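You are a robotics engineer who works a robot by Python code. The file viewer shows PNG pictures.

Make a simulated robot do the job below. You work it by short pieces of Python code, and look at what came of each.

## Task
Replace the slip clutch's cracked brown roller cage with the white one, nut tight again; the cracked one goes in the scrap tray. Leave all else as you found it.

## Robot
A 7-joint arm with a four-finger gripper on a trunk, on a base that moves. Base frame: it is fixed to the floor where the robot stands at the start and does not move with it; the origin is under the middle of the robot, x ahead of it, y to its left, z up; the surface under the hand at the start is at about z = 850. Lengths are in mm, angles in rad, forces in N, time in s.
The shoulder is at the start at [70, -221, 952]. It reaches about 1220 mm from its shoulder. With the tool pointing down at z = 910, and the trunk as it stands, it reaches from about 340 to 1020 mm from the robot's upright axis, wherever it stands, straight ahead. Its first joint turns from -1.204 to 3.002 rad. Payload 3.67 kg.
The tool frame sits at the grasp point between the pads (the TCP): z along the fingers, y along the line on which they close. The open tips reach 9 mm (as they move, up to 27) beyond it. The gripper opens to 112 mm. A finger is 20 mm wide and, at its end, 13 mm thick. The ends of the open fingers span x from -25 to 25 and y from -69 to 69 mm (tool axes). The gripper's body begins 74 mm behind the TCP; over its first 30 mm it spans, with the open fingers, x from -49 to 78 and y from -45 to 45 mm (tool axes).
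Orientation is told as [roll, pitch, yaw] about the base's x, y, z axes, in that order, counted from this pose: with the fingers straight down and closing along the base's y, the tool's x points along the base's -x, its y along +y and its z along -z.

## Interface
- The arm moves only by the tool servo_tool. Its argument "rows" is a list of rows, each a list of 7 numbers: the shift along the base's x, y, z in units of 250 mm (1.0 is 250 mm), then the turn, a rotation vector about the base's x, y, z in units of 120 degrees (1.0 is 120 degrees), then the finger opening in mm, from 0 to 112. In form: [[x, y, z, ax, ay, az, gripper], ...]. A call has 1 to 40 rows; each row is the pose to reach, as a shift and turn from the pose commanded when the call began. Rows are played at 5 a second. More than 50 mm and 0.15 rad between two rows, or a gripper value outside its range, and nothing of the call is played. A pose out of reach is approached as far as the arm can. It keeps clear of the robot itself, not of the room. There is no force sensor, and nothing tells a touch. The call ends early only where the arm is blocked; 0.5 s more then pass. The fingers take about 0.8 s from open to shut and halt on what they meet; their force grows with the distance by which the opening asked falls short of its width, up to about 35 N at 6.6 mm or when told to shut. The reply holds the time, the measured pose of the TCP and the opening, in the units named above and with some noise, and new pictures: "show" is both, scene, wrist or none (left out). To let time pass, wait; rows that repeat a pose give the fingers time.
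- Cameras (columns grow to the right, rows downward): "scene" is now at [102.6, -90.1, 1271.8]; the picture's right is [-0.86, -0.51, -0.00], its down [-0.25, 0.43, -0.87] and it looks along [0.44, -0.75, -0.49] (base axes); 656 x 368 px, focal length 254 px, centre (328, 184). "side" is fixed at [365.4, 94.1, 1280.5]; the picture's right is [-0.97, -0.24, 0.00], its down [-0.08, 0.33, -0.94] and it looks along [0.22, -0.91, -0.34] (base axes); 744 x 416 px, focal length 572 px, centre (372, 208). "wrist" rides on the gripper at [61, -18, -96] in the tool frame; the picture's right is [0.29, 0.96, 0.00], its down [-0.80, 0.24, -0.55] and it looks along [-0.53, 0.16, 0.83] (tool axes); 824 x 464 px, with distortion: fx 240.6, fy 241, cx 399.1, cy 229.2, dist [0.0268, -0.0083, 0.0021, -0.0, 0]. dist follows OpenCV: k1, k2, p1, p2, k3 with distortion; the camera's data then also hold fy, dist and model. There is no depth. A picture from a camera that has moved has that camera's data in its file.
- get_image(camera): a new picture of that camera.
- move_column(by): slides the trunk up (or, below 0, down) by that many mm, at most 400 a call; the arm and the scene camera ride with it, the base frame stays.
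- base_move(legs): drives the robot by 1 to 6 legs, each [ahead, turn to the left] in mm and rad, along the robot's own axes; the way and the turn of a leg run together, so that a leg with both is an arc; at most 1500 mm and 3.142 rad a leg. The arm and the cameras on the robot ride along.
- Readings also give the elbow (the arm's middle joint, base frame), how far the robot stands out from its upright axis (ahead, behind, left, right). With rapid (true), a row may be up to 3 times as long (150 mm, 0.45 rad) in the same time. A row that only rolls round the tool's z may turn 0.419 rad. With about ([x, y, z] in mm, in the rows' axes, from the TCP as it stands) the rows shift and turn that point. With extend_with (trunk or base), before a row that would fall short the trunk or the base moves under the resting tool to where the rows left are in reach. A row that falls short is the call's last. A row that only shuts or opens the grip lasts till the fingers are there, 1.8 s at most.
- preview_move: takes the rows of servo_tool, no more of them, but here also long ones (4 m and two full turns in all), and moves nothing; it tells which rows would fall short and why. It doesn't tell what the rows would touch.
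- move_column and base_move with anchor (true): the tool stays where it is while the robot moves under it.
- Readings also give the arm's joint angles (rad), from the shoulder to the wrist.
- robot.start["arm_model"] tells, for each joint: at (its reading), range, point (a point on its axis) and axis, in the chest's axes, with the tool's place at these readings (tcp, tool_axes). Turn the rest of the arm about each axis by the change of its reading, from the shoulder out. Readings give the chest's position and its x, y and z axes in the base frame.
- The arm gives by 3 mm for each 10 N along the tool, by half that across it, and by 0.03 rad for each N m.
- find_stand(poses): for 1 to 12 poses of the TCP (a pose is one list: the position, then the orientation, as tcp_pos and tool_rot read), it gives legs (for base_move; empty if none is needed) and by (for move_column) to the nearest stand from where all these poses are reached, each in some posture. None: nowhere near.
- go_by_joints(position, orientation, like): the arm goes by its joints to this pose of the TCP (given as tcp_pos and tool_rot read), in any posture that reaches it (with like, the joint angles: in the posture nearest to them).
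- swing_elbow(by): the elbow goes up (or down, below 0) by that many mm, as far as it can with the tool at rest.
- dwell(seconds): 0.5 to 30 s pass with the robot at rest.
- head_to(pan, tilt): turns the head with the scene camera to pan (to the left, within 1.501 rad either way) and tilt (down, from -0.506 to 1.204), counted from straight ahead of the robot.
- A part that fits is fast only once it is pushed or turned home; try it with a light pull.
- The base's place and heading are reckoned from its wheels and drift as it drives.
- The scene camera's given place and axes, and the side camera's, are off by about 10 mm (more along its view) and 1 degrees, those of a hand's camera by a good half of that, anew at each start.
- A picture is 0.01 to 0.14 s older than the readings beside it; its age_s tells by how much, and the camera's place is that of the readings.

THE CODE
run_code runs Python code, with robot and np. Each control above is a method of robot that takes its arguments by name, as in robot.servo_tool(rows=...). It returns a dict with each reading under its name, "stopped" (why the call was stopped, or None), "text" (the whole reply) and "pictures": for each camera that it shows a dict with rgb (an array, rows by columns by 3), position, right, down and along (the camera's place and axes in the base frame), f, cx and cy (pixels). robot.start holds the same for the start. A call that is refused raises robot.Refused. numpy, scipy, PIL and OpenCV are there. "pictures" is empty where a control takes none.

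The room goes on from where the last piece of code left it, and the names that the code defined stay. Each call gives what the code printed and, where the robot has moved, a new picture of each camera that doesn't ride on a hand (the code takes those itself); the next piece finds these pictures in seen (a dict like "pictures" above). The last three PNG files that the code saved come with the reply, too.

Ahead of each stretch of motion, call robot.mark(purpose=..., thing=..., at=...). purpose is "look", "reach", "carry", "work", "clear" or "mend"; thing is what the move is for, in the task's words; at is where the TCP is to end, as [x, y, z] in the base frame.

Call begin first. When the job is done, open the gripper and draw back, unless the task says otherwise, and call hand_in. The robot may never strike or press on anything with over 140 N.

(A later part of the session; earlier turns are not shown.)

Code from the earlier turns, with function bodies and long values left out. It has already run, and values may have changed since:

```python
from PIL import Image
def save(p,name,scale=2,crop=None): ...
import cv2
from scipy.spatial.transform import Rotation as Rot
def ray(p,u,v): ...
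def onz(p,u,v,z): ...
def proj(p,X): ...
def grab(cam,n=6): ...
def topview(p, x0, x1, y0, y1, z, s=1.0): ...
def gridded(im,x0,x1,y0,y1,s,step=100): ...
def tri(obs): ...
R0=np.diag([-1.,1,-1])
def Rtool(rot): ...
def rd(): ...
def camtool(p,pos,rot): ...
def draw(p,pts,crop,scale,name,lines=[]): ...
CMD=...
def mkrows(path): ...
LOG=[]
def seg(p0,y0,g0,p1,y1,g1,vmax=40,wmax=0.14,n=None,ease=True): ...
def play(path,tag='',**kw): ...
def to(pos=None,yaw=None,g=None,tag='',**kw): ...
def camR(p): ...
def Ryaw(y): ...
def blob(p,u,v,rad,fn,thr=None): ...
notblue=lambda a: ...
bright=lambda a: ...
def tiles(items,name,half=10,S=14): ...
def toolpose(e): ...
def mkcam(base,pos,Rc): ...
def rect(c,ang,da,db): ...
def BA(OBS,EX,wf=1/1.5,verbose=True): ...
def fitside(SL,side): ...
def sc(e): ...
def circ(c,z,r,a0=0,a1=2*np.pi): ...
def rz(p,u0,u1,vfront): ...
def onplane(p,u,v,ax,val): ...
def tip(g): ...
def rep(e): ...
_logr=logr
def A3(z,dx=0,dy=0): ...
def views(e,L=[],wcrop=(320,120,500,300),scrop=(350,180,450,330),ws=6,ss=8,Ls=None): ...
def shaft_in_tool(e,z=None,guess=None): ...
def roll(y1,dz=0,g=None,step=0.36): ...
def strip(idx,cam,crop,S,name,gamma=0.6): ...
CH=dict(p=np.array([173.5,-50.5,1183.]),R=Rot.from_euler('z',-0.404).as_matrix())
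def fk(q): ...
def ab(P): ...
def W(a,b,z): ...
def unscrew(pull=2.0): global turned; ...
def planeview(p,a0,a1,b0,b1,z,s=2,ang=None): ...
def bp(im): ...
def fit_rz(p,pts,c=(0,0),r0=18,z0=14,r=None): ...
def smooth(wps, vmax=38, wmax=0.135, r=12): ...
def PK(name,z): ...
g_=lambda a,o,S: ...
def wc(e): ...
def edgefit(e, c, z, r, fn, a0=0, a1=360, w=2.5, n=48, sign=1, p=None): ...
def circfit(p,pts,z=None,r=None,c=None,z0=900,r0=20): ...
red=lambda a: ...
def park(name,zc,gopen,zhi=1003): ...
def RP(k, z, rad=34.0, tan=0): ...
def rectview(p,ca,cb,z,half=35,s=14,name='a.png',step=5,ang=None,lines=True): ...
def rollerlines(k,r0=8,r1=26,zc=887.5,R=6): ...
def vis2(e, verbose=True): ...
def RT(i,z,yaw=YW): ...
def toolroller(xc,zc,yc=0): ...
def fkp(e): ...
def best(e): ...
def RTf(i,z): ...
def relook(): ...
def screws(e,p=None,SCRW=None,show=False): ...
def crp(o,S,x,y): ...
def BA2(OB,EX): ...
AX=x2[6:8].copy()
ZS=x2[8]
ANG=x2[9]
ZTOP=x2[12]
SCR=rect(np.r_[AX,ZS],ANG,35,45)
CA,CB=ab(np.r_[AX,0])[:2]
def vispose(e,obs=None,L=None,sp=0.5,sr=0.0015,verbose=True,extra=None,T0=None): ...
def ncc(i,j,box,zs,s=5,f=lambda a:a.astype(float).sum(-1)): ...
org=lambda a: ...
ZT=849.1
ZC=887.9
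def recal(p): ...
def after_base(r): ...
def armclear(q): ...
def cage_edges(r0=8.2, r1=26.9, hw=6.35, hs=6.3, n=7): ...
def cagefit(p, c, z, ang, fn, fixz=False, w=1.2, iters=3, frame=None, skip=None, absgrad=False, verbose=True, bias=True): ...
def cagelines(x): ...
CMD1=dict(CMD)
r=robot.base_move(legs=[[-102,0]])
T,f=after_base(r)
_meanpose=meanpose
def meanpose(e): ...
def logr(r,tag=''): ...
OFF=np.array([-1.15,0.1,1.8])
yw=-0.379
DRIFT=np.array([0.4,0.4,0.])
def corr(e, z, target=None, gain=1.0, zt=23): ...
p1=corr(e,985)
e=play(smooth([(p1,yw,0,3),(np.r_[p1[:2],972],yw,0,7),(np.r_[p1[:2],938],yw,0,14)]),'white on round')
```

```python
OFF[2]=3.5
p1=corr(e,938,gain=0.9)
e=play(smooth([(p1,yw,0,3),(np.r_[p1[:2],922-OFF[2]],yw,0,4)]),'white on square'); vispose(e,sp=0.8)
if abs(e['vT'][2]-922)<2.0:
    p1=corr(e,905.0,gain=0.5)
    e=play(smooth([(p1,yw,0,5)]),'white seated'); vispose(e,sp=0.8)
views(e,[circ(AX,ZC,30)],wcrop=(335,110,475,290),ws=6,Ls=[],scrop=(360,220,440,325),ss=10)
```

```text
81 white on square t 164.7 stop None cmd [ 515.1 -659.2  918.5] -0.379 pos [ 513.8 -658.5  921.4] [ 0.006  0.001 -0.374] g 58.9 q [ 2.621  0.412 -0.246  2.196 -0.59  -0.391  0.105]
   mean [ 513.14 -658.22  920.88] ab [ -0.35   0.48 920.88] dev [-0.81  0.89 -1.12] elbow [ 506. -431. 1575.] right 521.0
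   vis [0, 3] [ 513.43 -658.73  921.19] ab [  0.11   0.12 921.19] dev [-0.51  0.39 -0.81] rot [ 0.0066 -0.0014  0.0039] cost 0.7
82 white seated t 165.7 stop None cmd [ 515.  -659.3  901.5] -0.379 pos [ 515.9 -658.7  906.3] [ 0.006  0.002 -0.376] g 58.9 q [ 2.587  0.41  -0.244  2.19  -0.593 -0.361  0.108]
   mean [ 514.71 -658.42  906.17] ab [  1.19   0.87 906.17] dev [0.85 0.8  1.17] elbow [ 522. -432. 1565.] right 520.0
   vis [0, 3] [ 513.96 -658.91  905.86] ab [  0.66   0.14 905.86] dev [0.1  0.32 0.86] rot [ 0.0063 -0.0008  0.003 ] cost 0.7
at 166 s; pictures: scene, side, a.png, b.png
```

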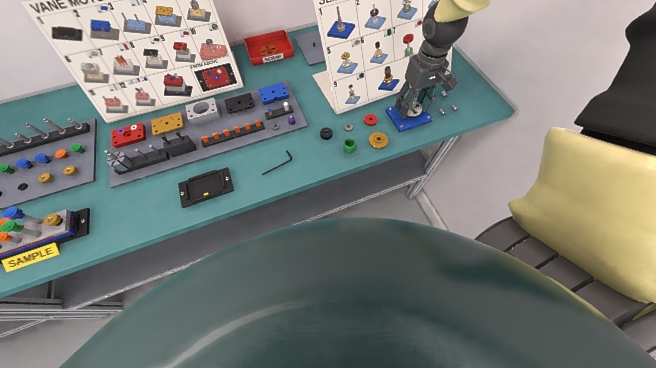

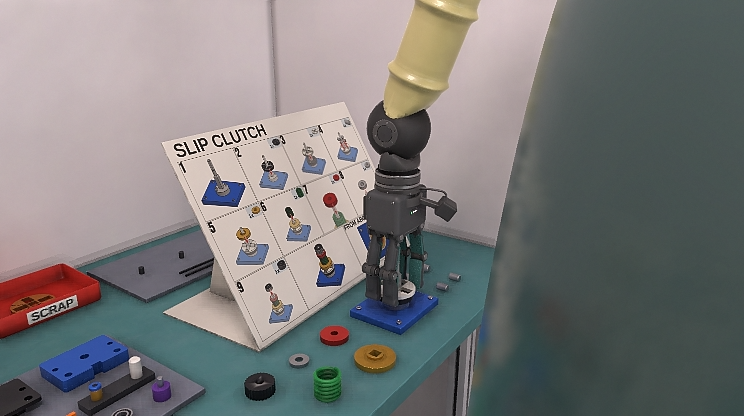

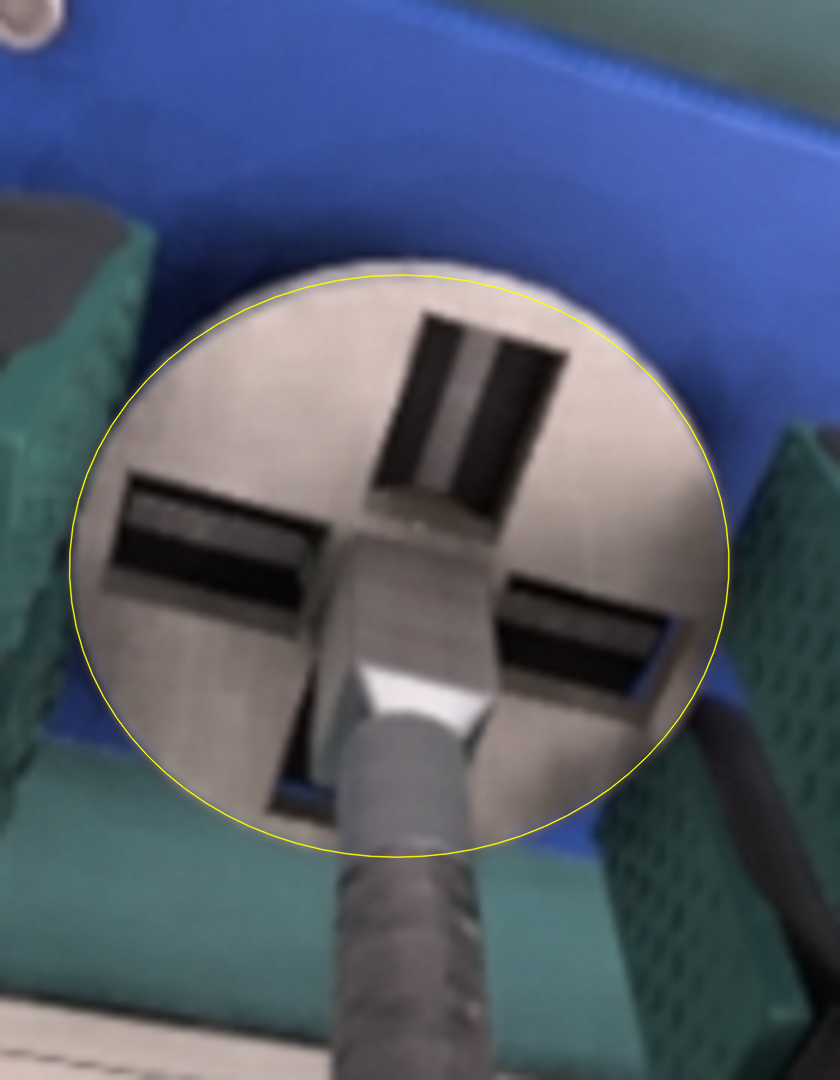

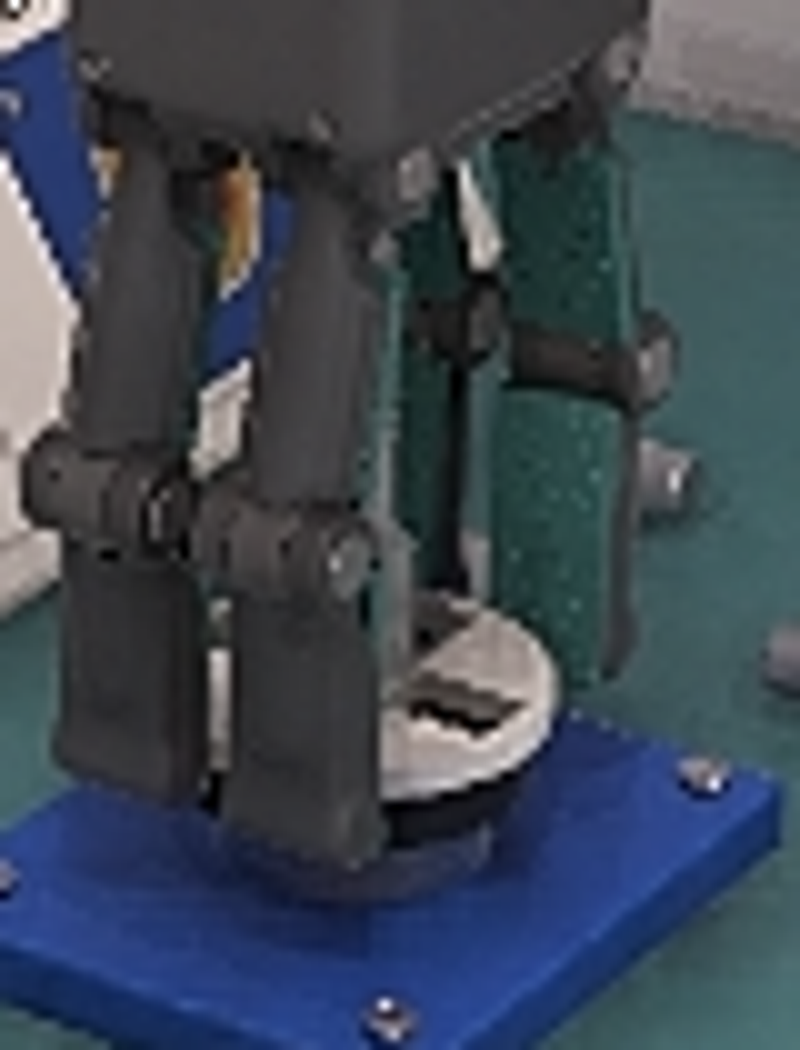

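```python
ZR=ZT+6
a=rectview(wc(LOG[79]),720,-550,ZR,half=55,s=9,name=None); b=rectview(wc(LOG[81]),720,-550,ZR,half=55,s=9,name=None)
Image.fromarray(np.hstack([a,b])).save('a.png')
```

```text
at 166 s; pictures: a.png
```

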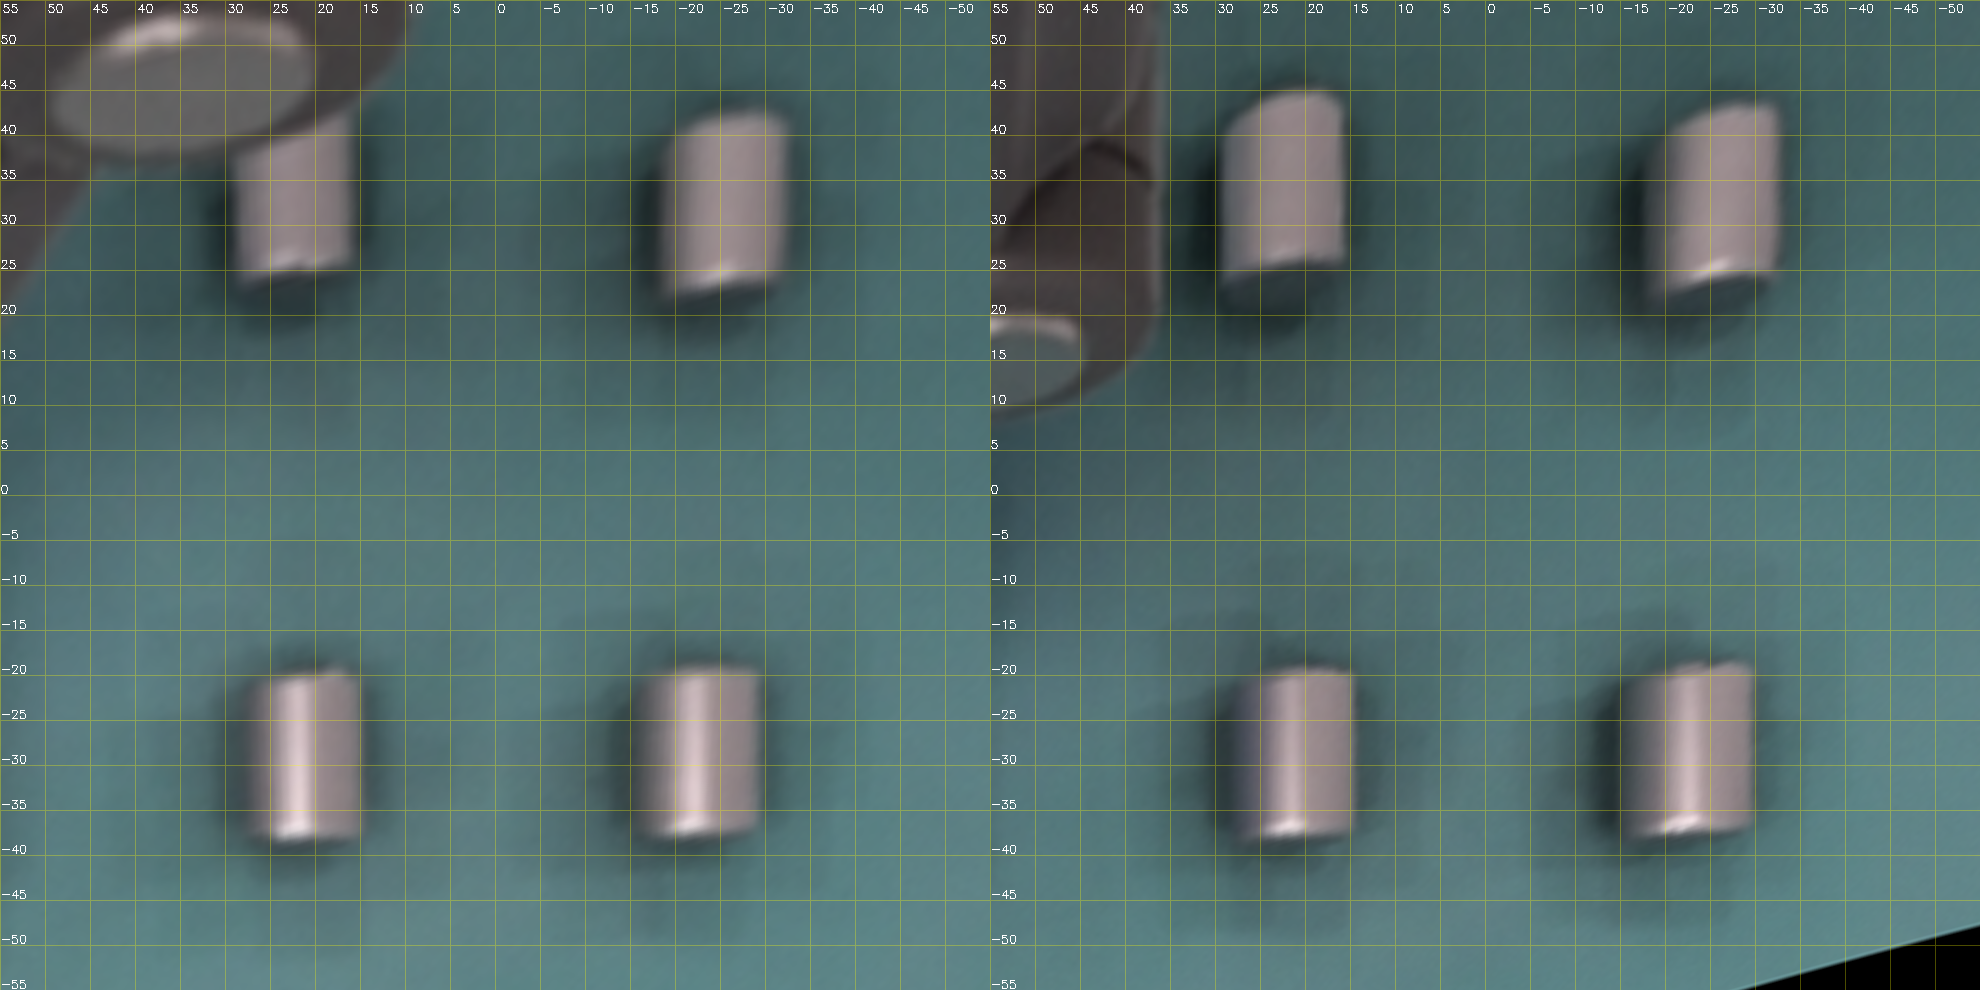

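```python
OFF=np.array([-1.3,0.4,2.8]); YW=-0.375; Y3=YW-np.pi/2
RL=dict(A=(752.7,-527.6),B=(751.3,-574.8),C=(690.4,-528.8),D=(690.9,-572.2))
robot.mark(purpose='clear',thing='white roller cage',at=list(np.round(W(767,-430,928))))
e=play([(CMD['pos']+[0,0,1],yw,70)],'release white'); eW=e; vispose(e,sp=0.8)
xC=cagefit(wc(e),AX,ZC,ANG,bright,skip=lambda q:(q[0]>-7 and -8<q[1]<16)); 
robot.mark(purpose='reach',thing='first roller',at=list(np.round(W(769,-527.6,880.5))))
def RG(n,z,near=True): a,b=RL[n]; return W(a+(16.5 if near else -16.5),b,z)-OFF
e=play(smooth([(A3(924),YW,70,14),(W(766,-428,930)-OFF,YW,62,25),(W(769,-520,915)-OFF,YW,24,30),(RG('A',897),YW,23,16),(RG('A',880.5),YW,23,8)]),'at A'); vispose(e,sp=0.8)
def rollerview(e,near=True,name='a.png',zc=None):
    # rectified picture in tool-aligned axes at the roller's axis height; rows: -x(tool) up
    T,R=e['vT'],e['vR']; ang=Rot.from_matrix(R@R0.T).as_rotvec()[2]
    A_=np.array([np.cos(ang),np.sin(ang),0]); B_=np.array([-np.sin(ang),np.cos(ang),0]); zc=ZR if zc is None else zc
    P=T+R@np.array([0,0,T[2]-zc]); c=P+A_*(-16.5 if near else 16.5)
    p=dict(wc(e)); p['rgb']=np.clip((p['rgb']/255.)**0.7*255,0,255).astype(np.uint8)
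    im=rectview(p,c@A_,c@B_,zc,half=16,s=28,name=None,step=2,ang=ang)
    def q(X):
        o=np.array(p['position']); X=o+(X-o)*((zc-o[2])/(X[:,2]-o[2]))[:,None]
        return np.stack([(c@B_+16-X@B_)*28,(c@A_+16-X@A_)*28],1)
    th=np.linspace(0,2*np.pi,49)[:,None]; ov=im.copy()
    for xx,rr in ((-9,5.3),(9,5.3),(-8.3,6),(8.3,6)):
        cv2.polylines(ov,[np.round(q(c+A_*xx+rr*(np.cos(th)*B_+np.sin(th)*np.array([0,0,1])))*16).astype(np.int32)],False,(255,60,60),1,cv2.LINE_AA,4)
    Image.fromarray(np.hstack([im,ov])).save(name)
rollerview(e)
draw(wc(eW),[],(335,130,475,270),7,'b.png',cagelines(xC))
```

```text
83 release white t 166.4 stop None cmd [ 515.  -659.3  902.5] -0.379 pos [ 515.9 -658.4  904.5] [ 0.006  0.002 -0.376] g 69.3 q [ 2.585  0.414 -0.244  2.189 -0.593 -0.36   0.106]
   mean [ 514.62 -658.89  904.63] ab [  1.27   0.39 904.63] dev [ 0.91  0.03 -0.67] elbow [ 521. -432. 1566.] right 521.0
   vis [0, 3] [ 514.01 -659.19  904.4 ] ab [  0.81  -0.1  904.4 ] dev [ 0.3  -0.26 -0.9 ] rot [ 0.0072 -0.0015  0.0027] cost 0.4
   cage [ 513.897 -658.622  887.258   -0.375    0.194] n 55 med 0.039
84 at A t 168.9 stop None cmd [ 527.  -770.9  877.7] -0.375 pos [ 526.  -769.4  879. ] [ 0.007  0.002 -0.367] g 23.4 q [ 2.517  0.576 -0.251  1.958 -0.634 -0.489 -0.016]
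   mean [ 525.99 -769.8   879.47] ab [ 52.06 -98.86 879.47] dev [ 0.27  0.68 -1.03] elbow [ 520. -505. 1511.] right 606.0
   vis [2, 3] [ 525.52 -770.21  879.42] ab [ 51.77 -99.41 879.42] dev [-0.2   0.28 -1.08] rot [ 0.0084 -0.0016  0.0071] cost 0.6
at 169 s; pictures: scene, side, a.png, b.png
```

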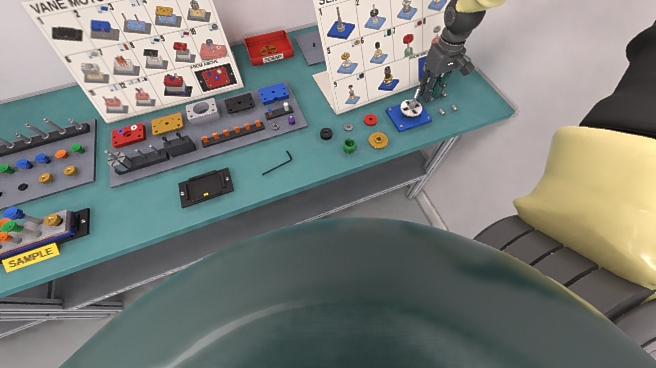

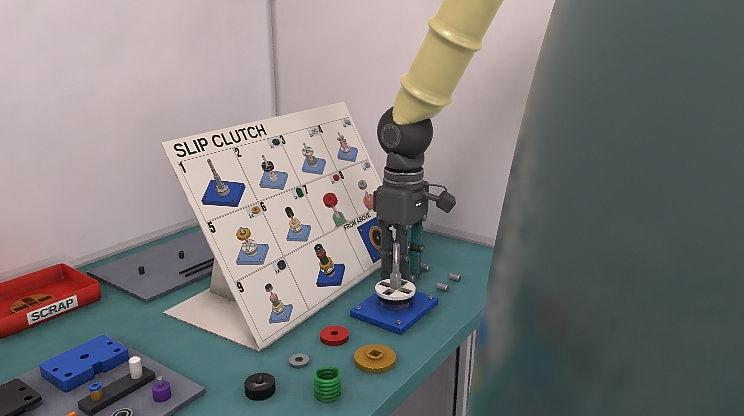

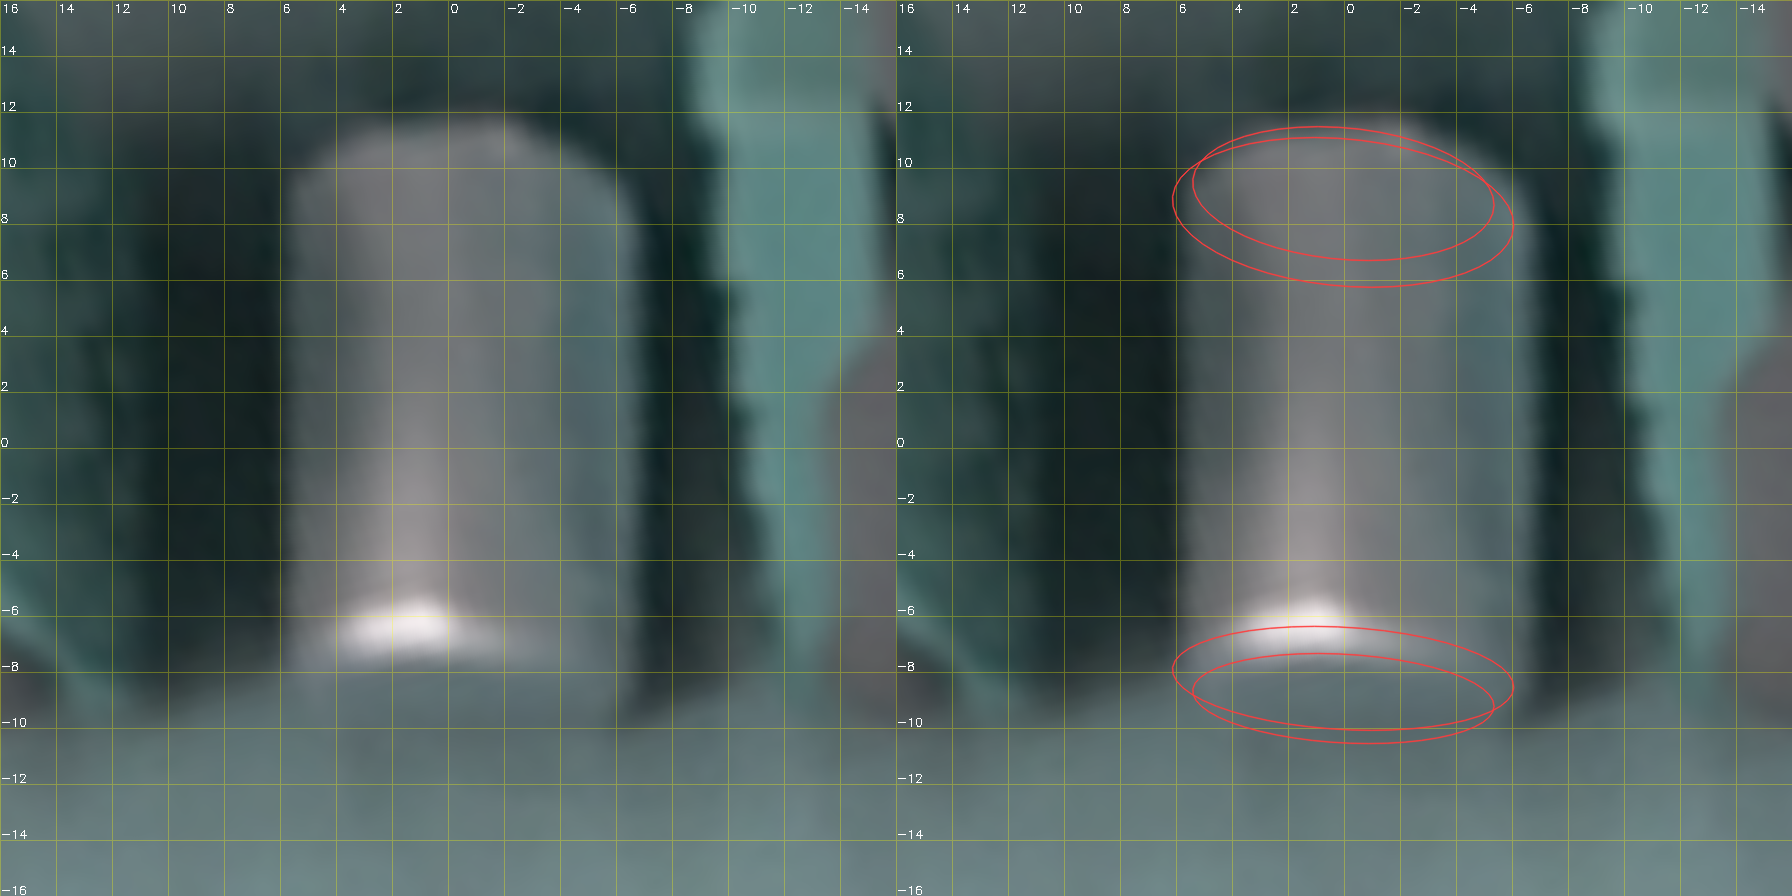

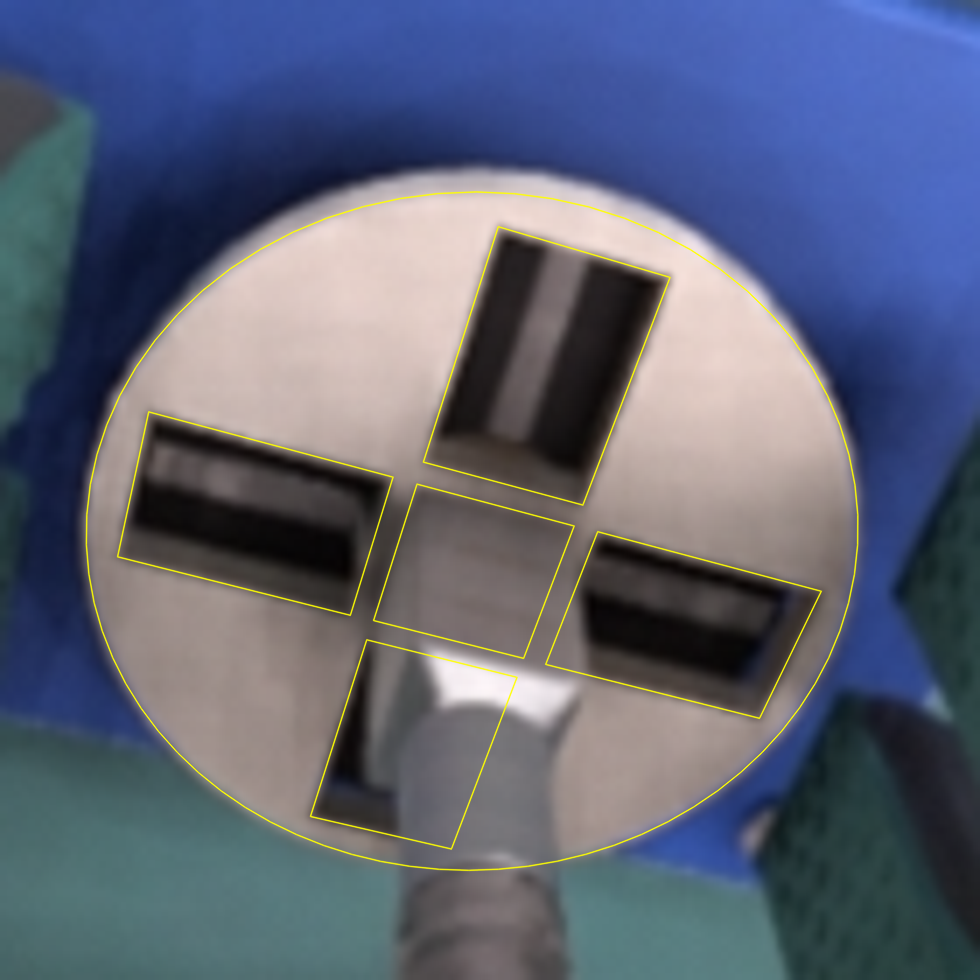

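```python
p0=CMD['pos']+[0,-0.3,1.6]
e=play([(p0,YW,16),(p0,YW,7)],'grip A'); vispose(e,sp=0.8); zin=e['vT'][2]-ZR; print('roller depth',zin)
robot.mark(purpose='carry',thing='first roller into the white cage',at=list(np.round(RP(0,915)+OFF)))
OFF=np.array([-1.3,0.5,2.2])
e=play(smooth([(p0+[0,0,14],YW,7,12),(W(769,-505,926)-OFF,YW,7,28),(W(767,-432,930)-OFF,YW,7,28),(RP(0,926,35.0),YW,7,12),(RP(0,922,34.2),YW,7,5)]),'A over window'); vispose(e,sp=0.8)
def winreport(e,k,near,xr,zr,cage=None):
    T,R=e['vT'],e['vR']; P=T+R@np.array([xr if near else -xr,0,zr])
    c=AX if cage is None else cage[:2]; t=ANG+k*np.pi/2; u=np.array([np.cos(t),np.sin(t),0]); v=np.array([-np.sin(t),np.cos(t),0])
    d=np.r_[c,P[2]]+u*17.55-P
    print('   need radial %.2f tangential %.2f ; roller centre z %.2f'%(d@u,d@v,P[2])); return d
def cage_near(e,k,near=True):
    # fit only the part of the cage not hidden by fingers and shaft
    t=k*np.pi/2; M=np.array([[np.cos(t),np.sin(t)],[-np.sin(t),np.cos(t)]])
    def skip(q):
        r,tn=M@q
        return r>5 or (r>-7 and -7<tn<16)
    return cagefit(wc(e),AX,ZC,ANG,bright,fixz=True,skip=skip)
xC=cage_near(e,0); print(np.round(ab(np.r_[xC[:2],0])-[CA,CB,0],2))
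d=winreport(e,0,True,16.5,zin,xC)
views(e,cagelines(xC),wcrop=(335,70,495,230),ws=7,Ls=[],scrop=(350,240,440,325),ss=10)
```

```text
85 grip A t 170.0 stop None cmd [ 527.  -771.2  879.3] -0.375 pos [ 527.8 -768.6  880.1] [ 0.007  0.002 -0.367] g 12.0 q [ 2.519  0.576 -0.251  1.96  -0.632 -0.49  -0.017]
   mean [ 526.28 -769.24  880.36] ab [ 52.12 -98.23 880.36] dev [ 0.56  1.55 -1.74] elbow [ 520. -506. 1513.] right 606.0
   vis [2, 3] [ 525.51 -769.45  880.67] ab [ 51.48 -98.71 880.67] dev [-0.21  1.33 -1.43] rot [ 0.0087 -0.0018  0.0069] cost 1.1
roller depth 25.570210252211382
86 A over window t 171.9 stop None cmd [ 546.5 -671.7  919.8] -0.375 pos [ 545.1 -671.   921. ] [ 0.007  0.002 -0.367] g 12.0 q [ 2.59   0.431 -0.197  2.121 -0.586 -0.447  0.105]
   mean [ 544.55 -671.18  921.73] ab [ 33.62  -0.21 921.73] dev [-0.62  0.02 -0.27] elbow [ 519. -438. 1564.] right 526.0
   vis [0, 2, 3] [ 544.43 -671.76  922.28] ab [ 33.72  -0.79 922.28] dev [-0.74 -0.56  0.28] rot [ 0.0083 -0.0025  0.0073] cost 0.8
   cage [ 513.651 -658.585  887.9     -0.377    0.081] n 48 med 0.033
[0.26 0.33 0.  ]
   need radial 0.61 tangential 0.95 ; roller centre z 896.72
at 172 s; pictures: scene, side, a.png, b.png
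```

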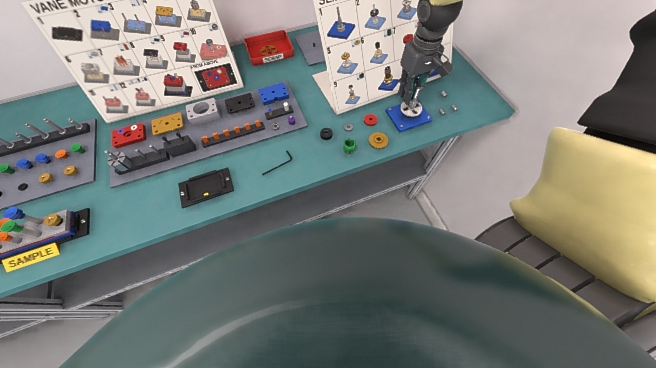

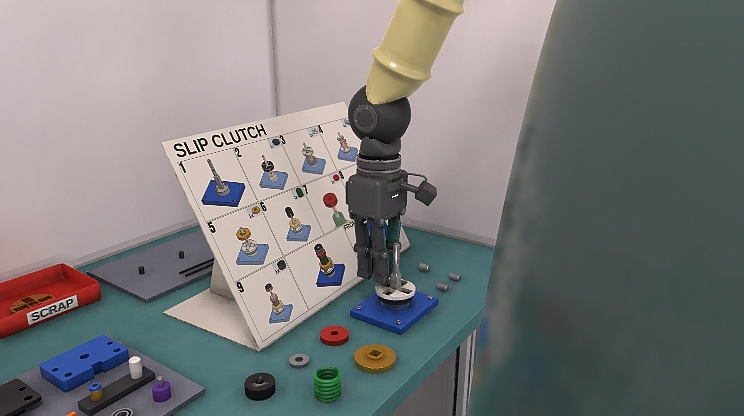

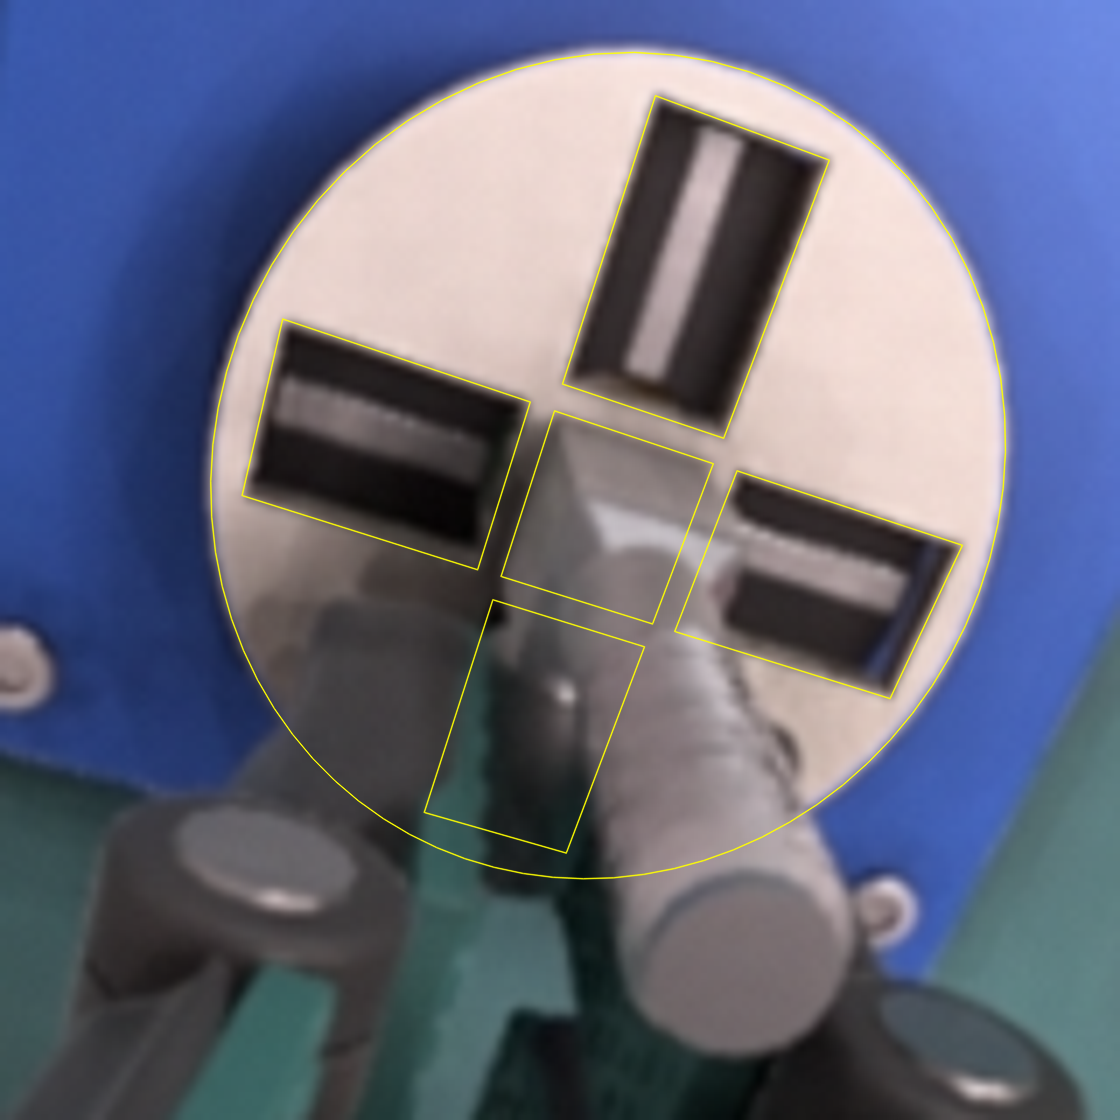

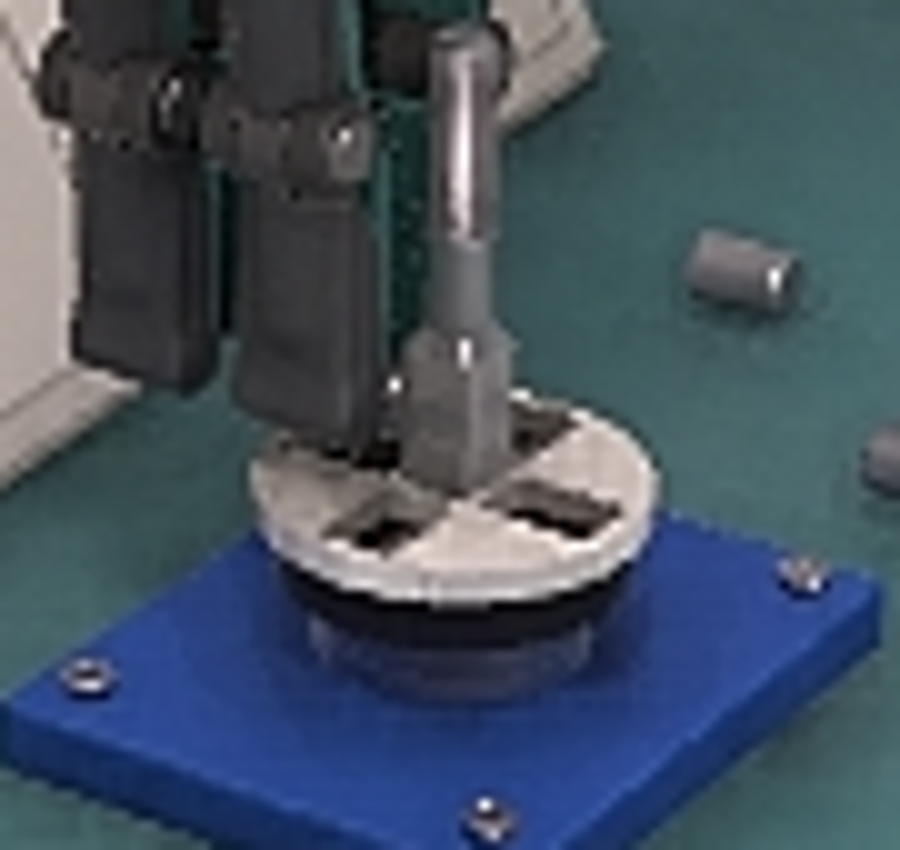

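```python
print(CMD, OFF, DRIFT, d, len(LOG))
e=LOG[-1]
print(e.keys())
from PIL import Image
Image.fromarray(e['w']['rgb']).resize((1648,928),Image.LANCZOS).save('w.png')
```

```text
{'pos': array([ 546.46810297, -671.69133384,  919.8       ]), 'R': array([[ 0.9194955 ,  0.39310018, -0.0005264 ],
       [-0.39309926,  0.9194951 ,  0.0013126 ],
       [ 0.001     , -0.001     ,  0.999999  ]]), 'g': np.float64(7.0), 'yaw': np.float64(-0.375), '_': 0} [-1.3  0.5  2.2] [0.4 0.4 0. ] [0.91195925 0.66838783 0.        ] 87
dict_keys(['tag', 't', 'pos', 'rot', 'g', 'q', 'cmd', 'yaw', 'gc', 'w', 's', 'so', 'elbow', 'drift', 'vp', 'vT', 'vR'])
at 172 s; pictures: w.png
```

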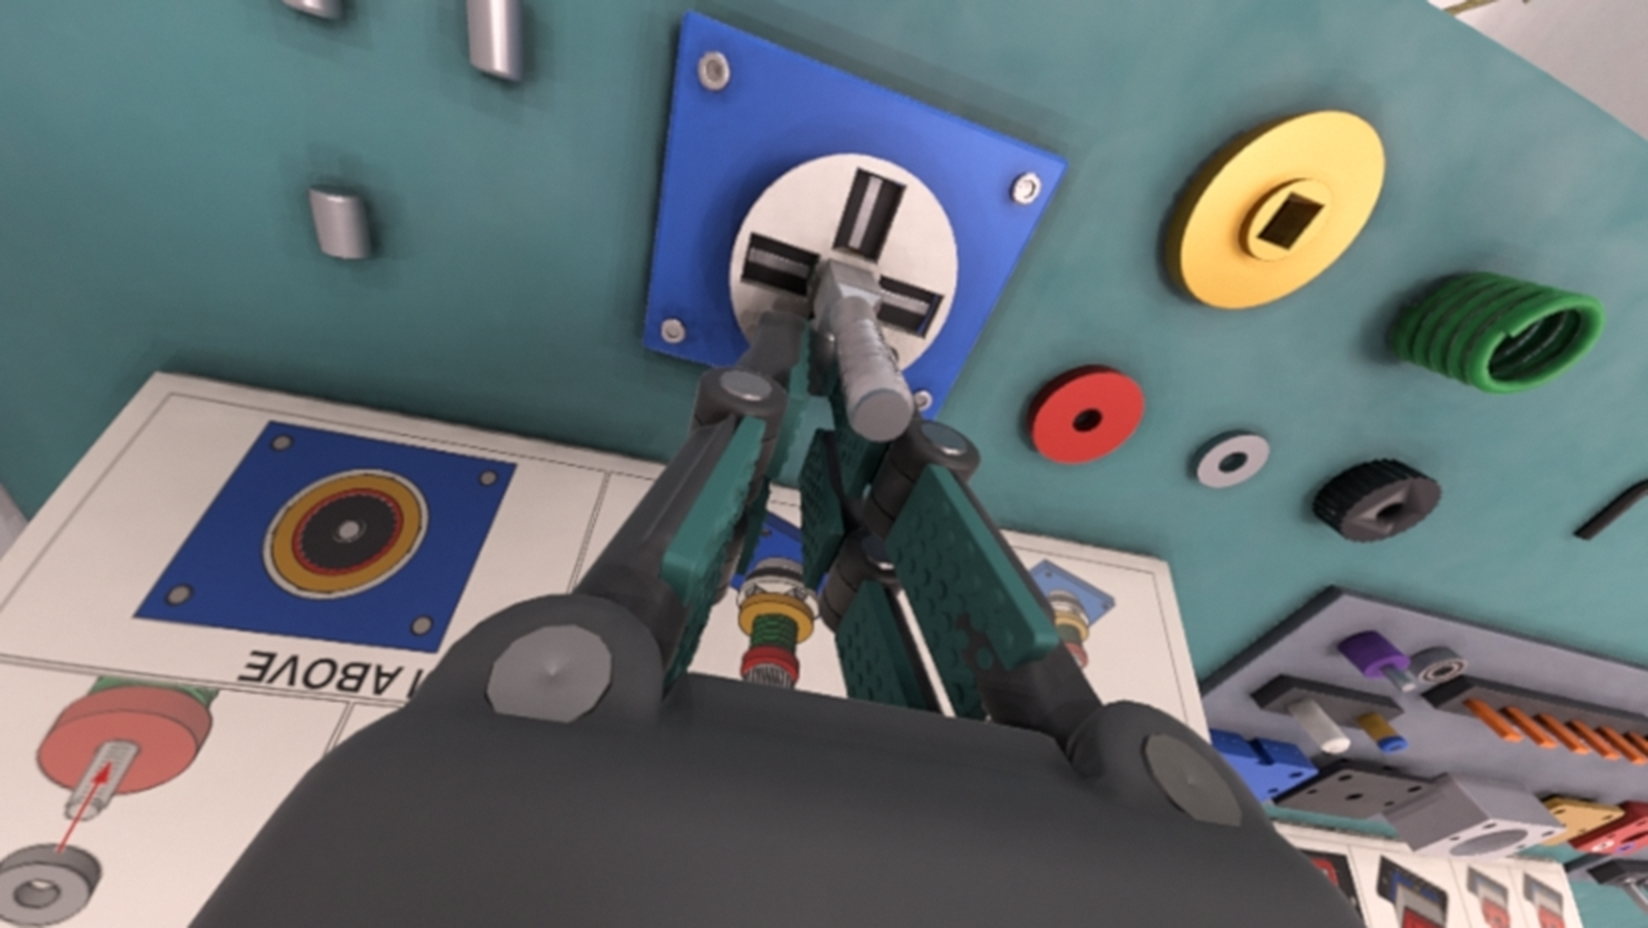

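```python
for i in range(78,87):
    e=LOG[i]; print(i,e['tag'],np.round(e['cmd'],1),round(float(e['yaw']),3),e['gc'],e['g'],np.round(e.get('vT',np.zeros(3)),1))
e=LOG[86]
views(e,rollerlines(0,8.55,26.55,zc=888.9),wcrop=(350,70,490,230),ws=6)
```

```text
78 base back [ 515.9 -658.9 1020.5] -0.372 0.0 58.9 [ 514.7 -658.8 1023. ]
79 white over shaft [ 514.4 -658.9  985.2] -0.379 0.0 58.9 [ 511.5 -658.6  988.5]
80 white on round [ 516.1 -659.2  938. ] -0.379 0.0 58.9 [ 514.4 -659.   942.2]
81 white on square [ 515.1 -659.2  918.5] -0.379 0.0 58.9 [ 513.4 -658.7  921.2]
82 white seated [ 515.  -659.3  901.5] -0.379 0.0 58.9 [ 514.  -658.9  905.9]
83 release white [ 515.  -659.3  902.5] -0.379 70 69.3 [ 514.  -659.2  904.4]
84 at A [ 527.  -770.9  877.7] -0.375 23.0 23.4 [ 525.5 -770.2  879.4]
85 grip A [ 527.  -771.2  879.3] -0.375 7 12.0 [ 525.5 -769.5  880.7]
86 A over window [ 546.5 -671.7  919.8] -0.375 7.0 12.0 [ 544.4 -671.8  922.3]
at 172 s; pictures: a.png, b.png
```

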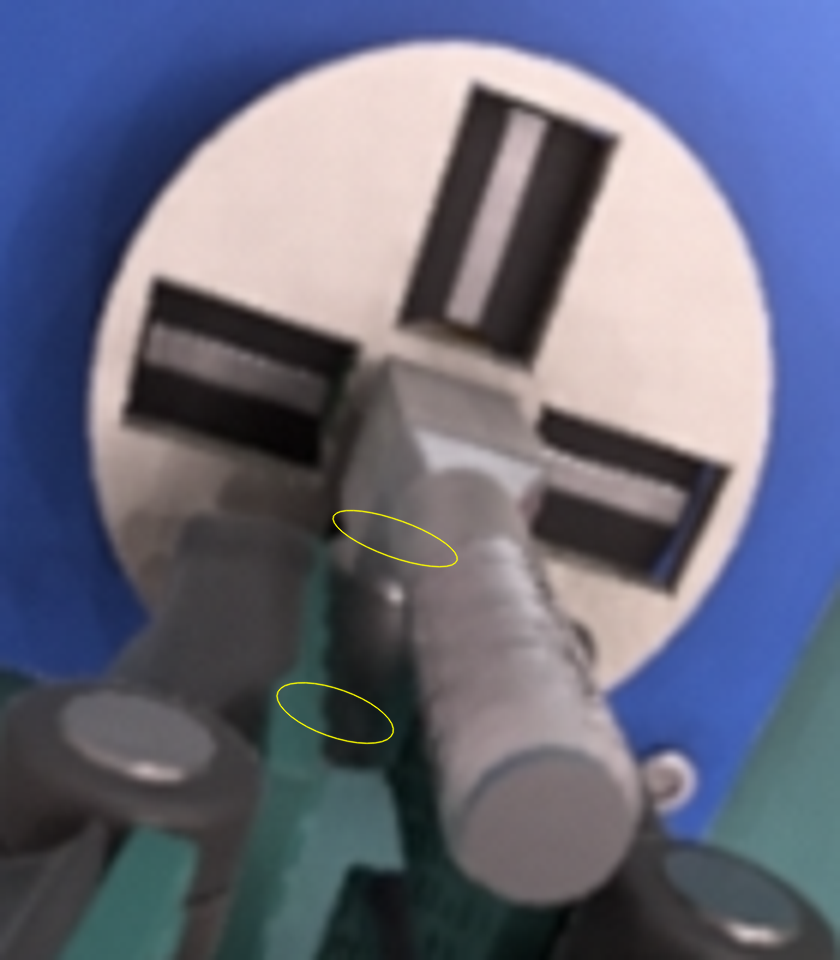

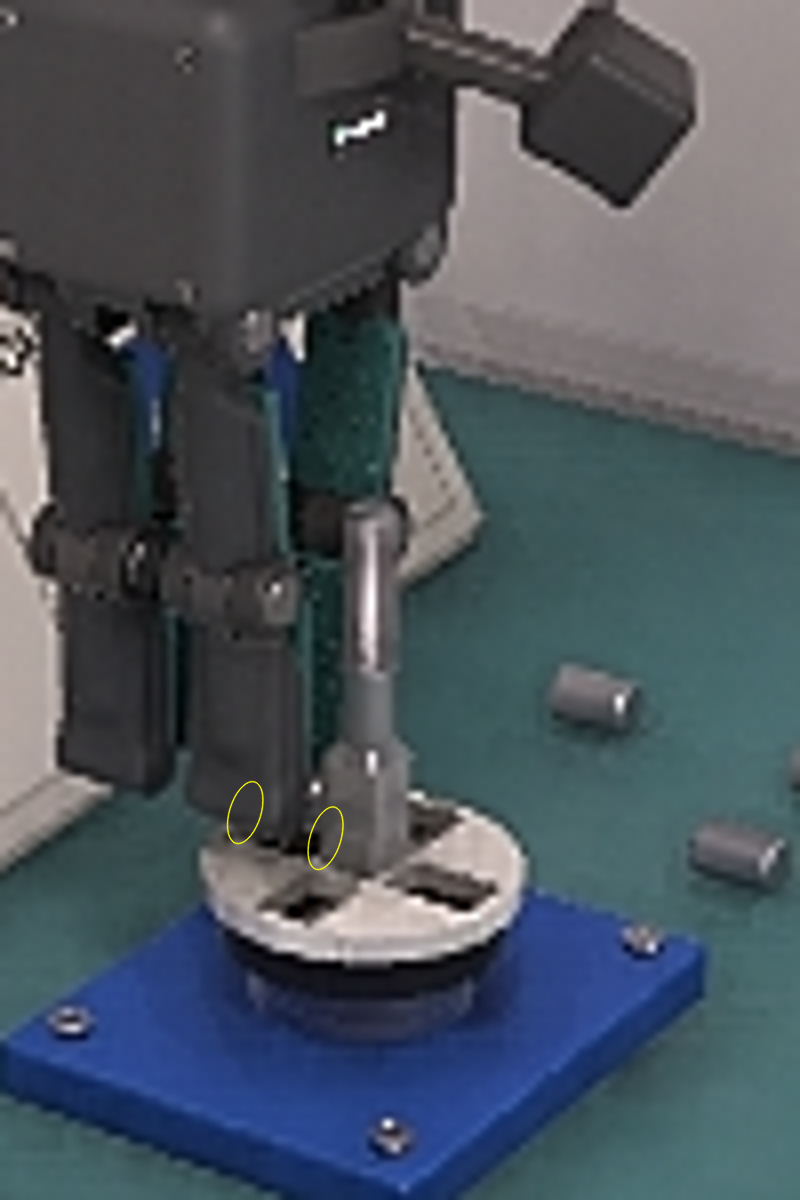

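```python
p=CMD['pos']+d
robot.mark(purpose='carry',thing='first roller into the white cage',at=list(np.r_[p[:2]+OFF[:2],915.0]))
e=play([(np.r_[p[:2],919.0],YW,7),(np.r_[p[:2],916.0],YW,7),(np.r_[p[:2],912.8],YW,7)],'A in window')
vispose(e,sp=0.8); winreport(e,0,True,16.5,25.57)
views(e,rollerlines(0,8.55,26.55,zc=888.9),wcrop=(350,70,490,230),ws=6)
```

```text
87 A in window t 172.8 stop None cmd [ 547.4 -671.   912.8] -0.375 pos [ 548.  -669.8  916.3] [ 0.007  0.004 -0.367] g 12.0 q [ 2.574  0.426 -0.194  2.117 -0.585 -0.436  0.106]
   mean [ 546.94 -670.46  915.8 ] ab [ 35.58   1.32 915.8 ] dev [0.86 0.06 0.8 ] elbow [ 525. -435. 1561.] right 524.0
   vis [0, 2, 3] [ 546.05 -671.06  915.88] ab [ 34.97   0.44 915.88] dev [-0.03 -0.54  0.88] rot [0.0096 0.0003 0.0076] cost 1.3
   need radial -0.82 tangential -0.60 ; roller centre z 890.37
at 173 s; pictures: scene, side, a.png, b.png
```

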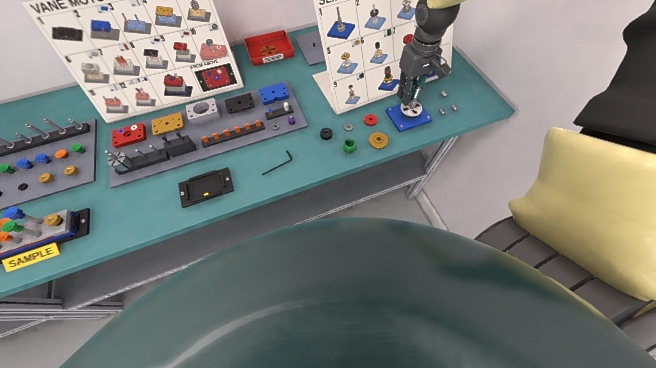

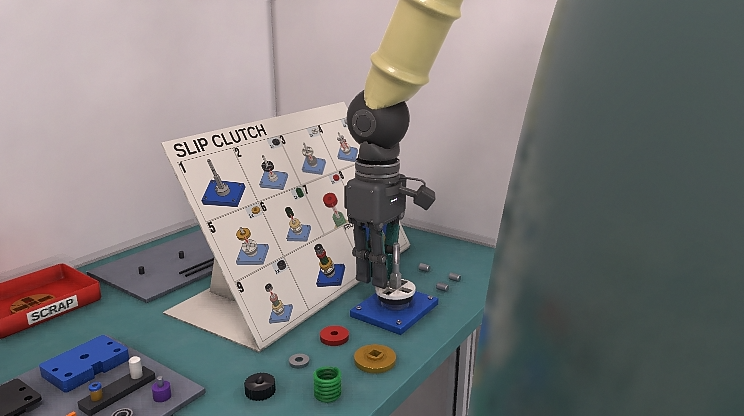

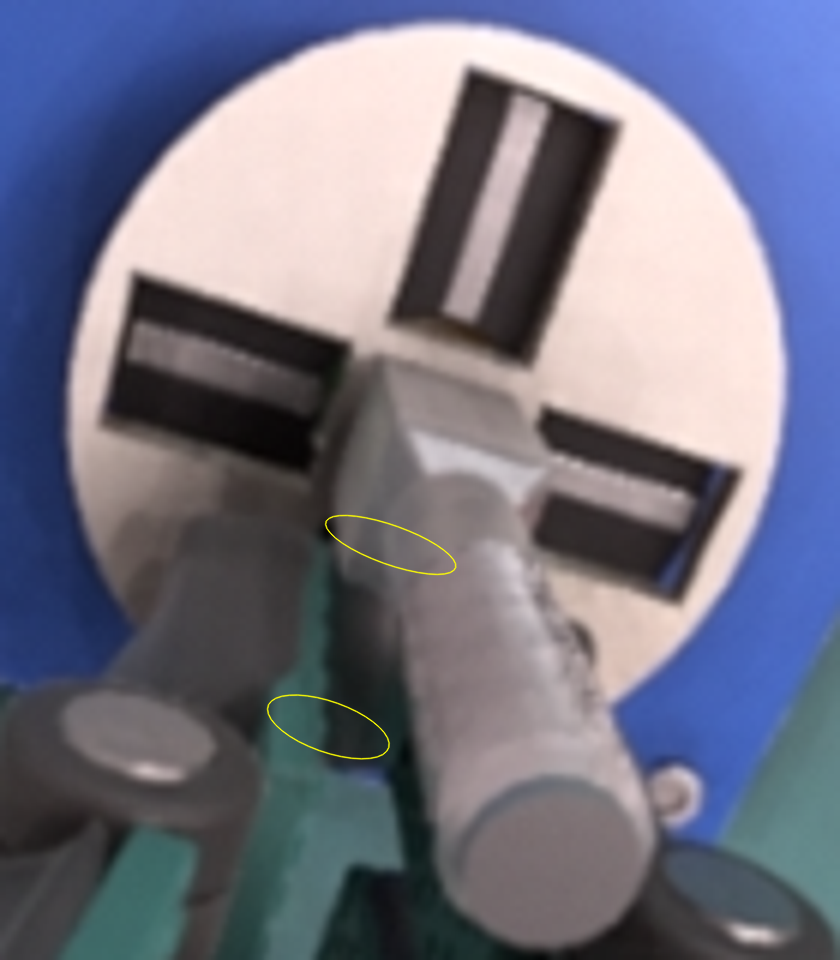

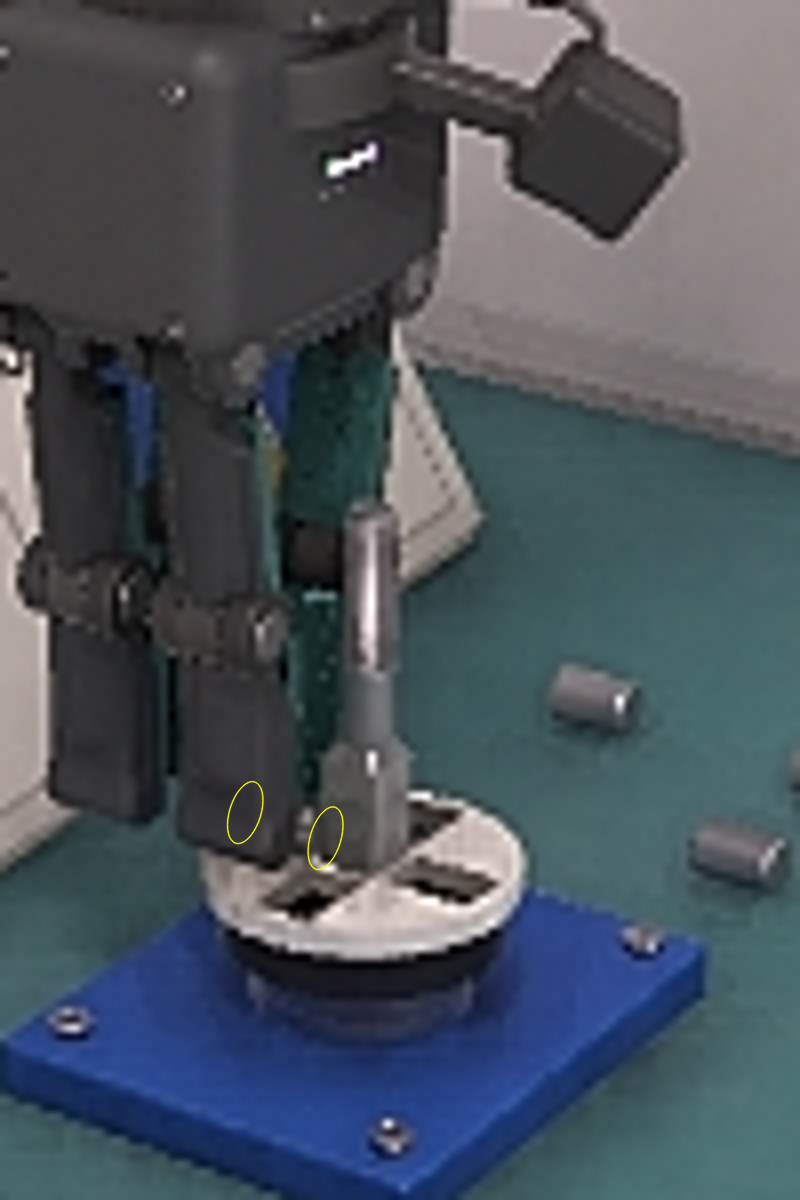

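```python
strip([85,86,87],'w',(385,140,435,215),10,'a.png',gamma=0.5)
```

```text
at 173 s; pictures: a.png
```

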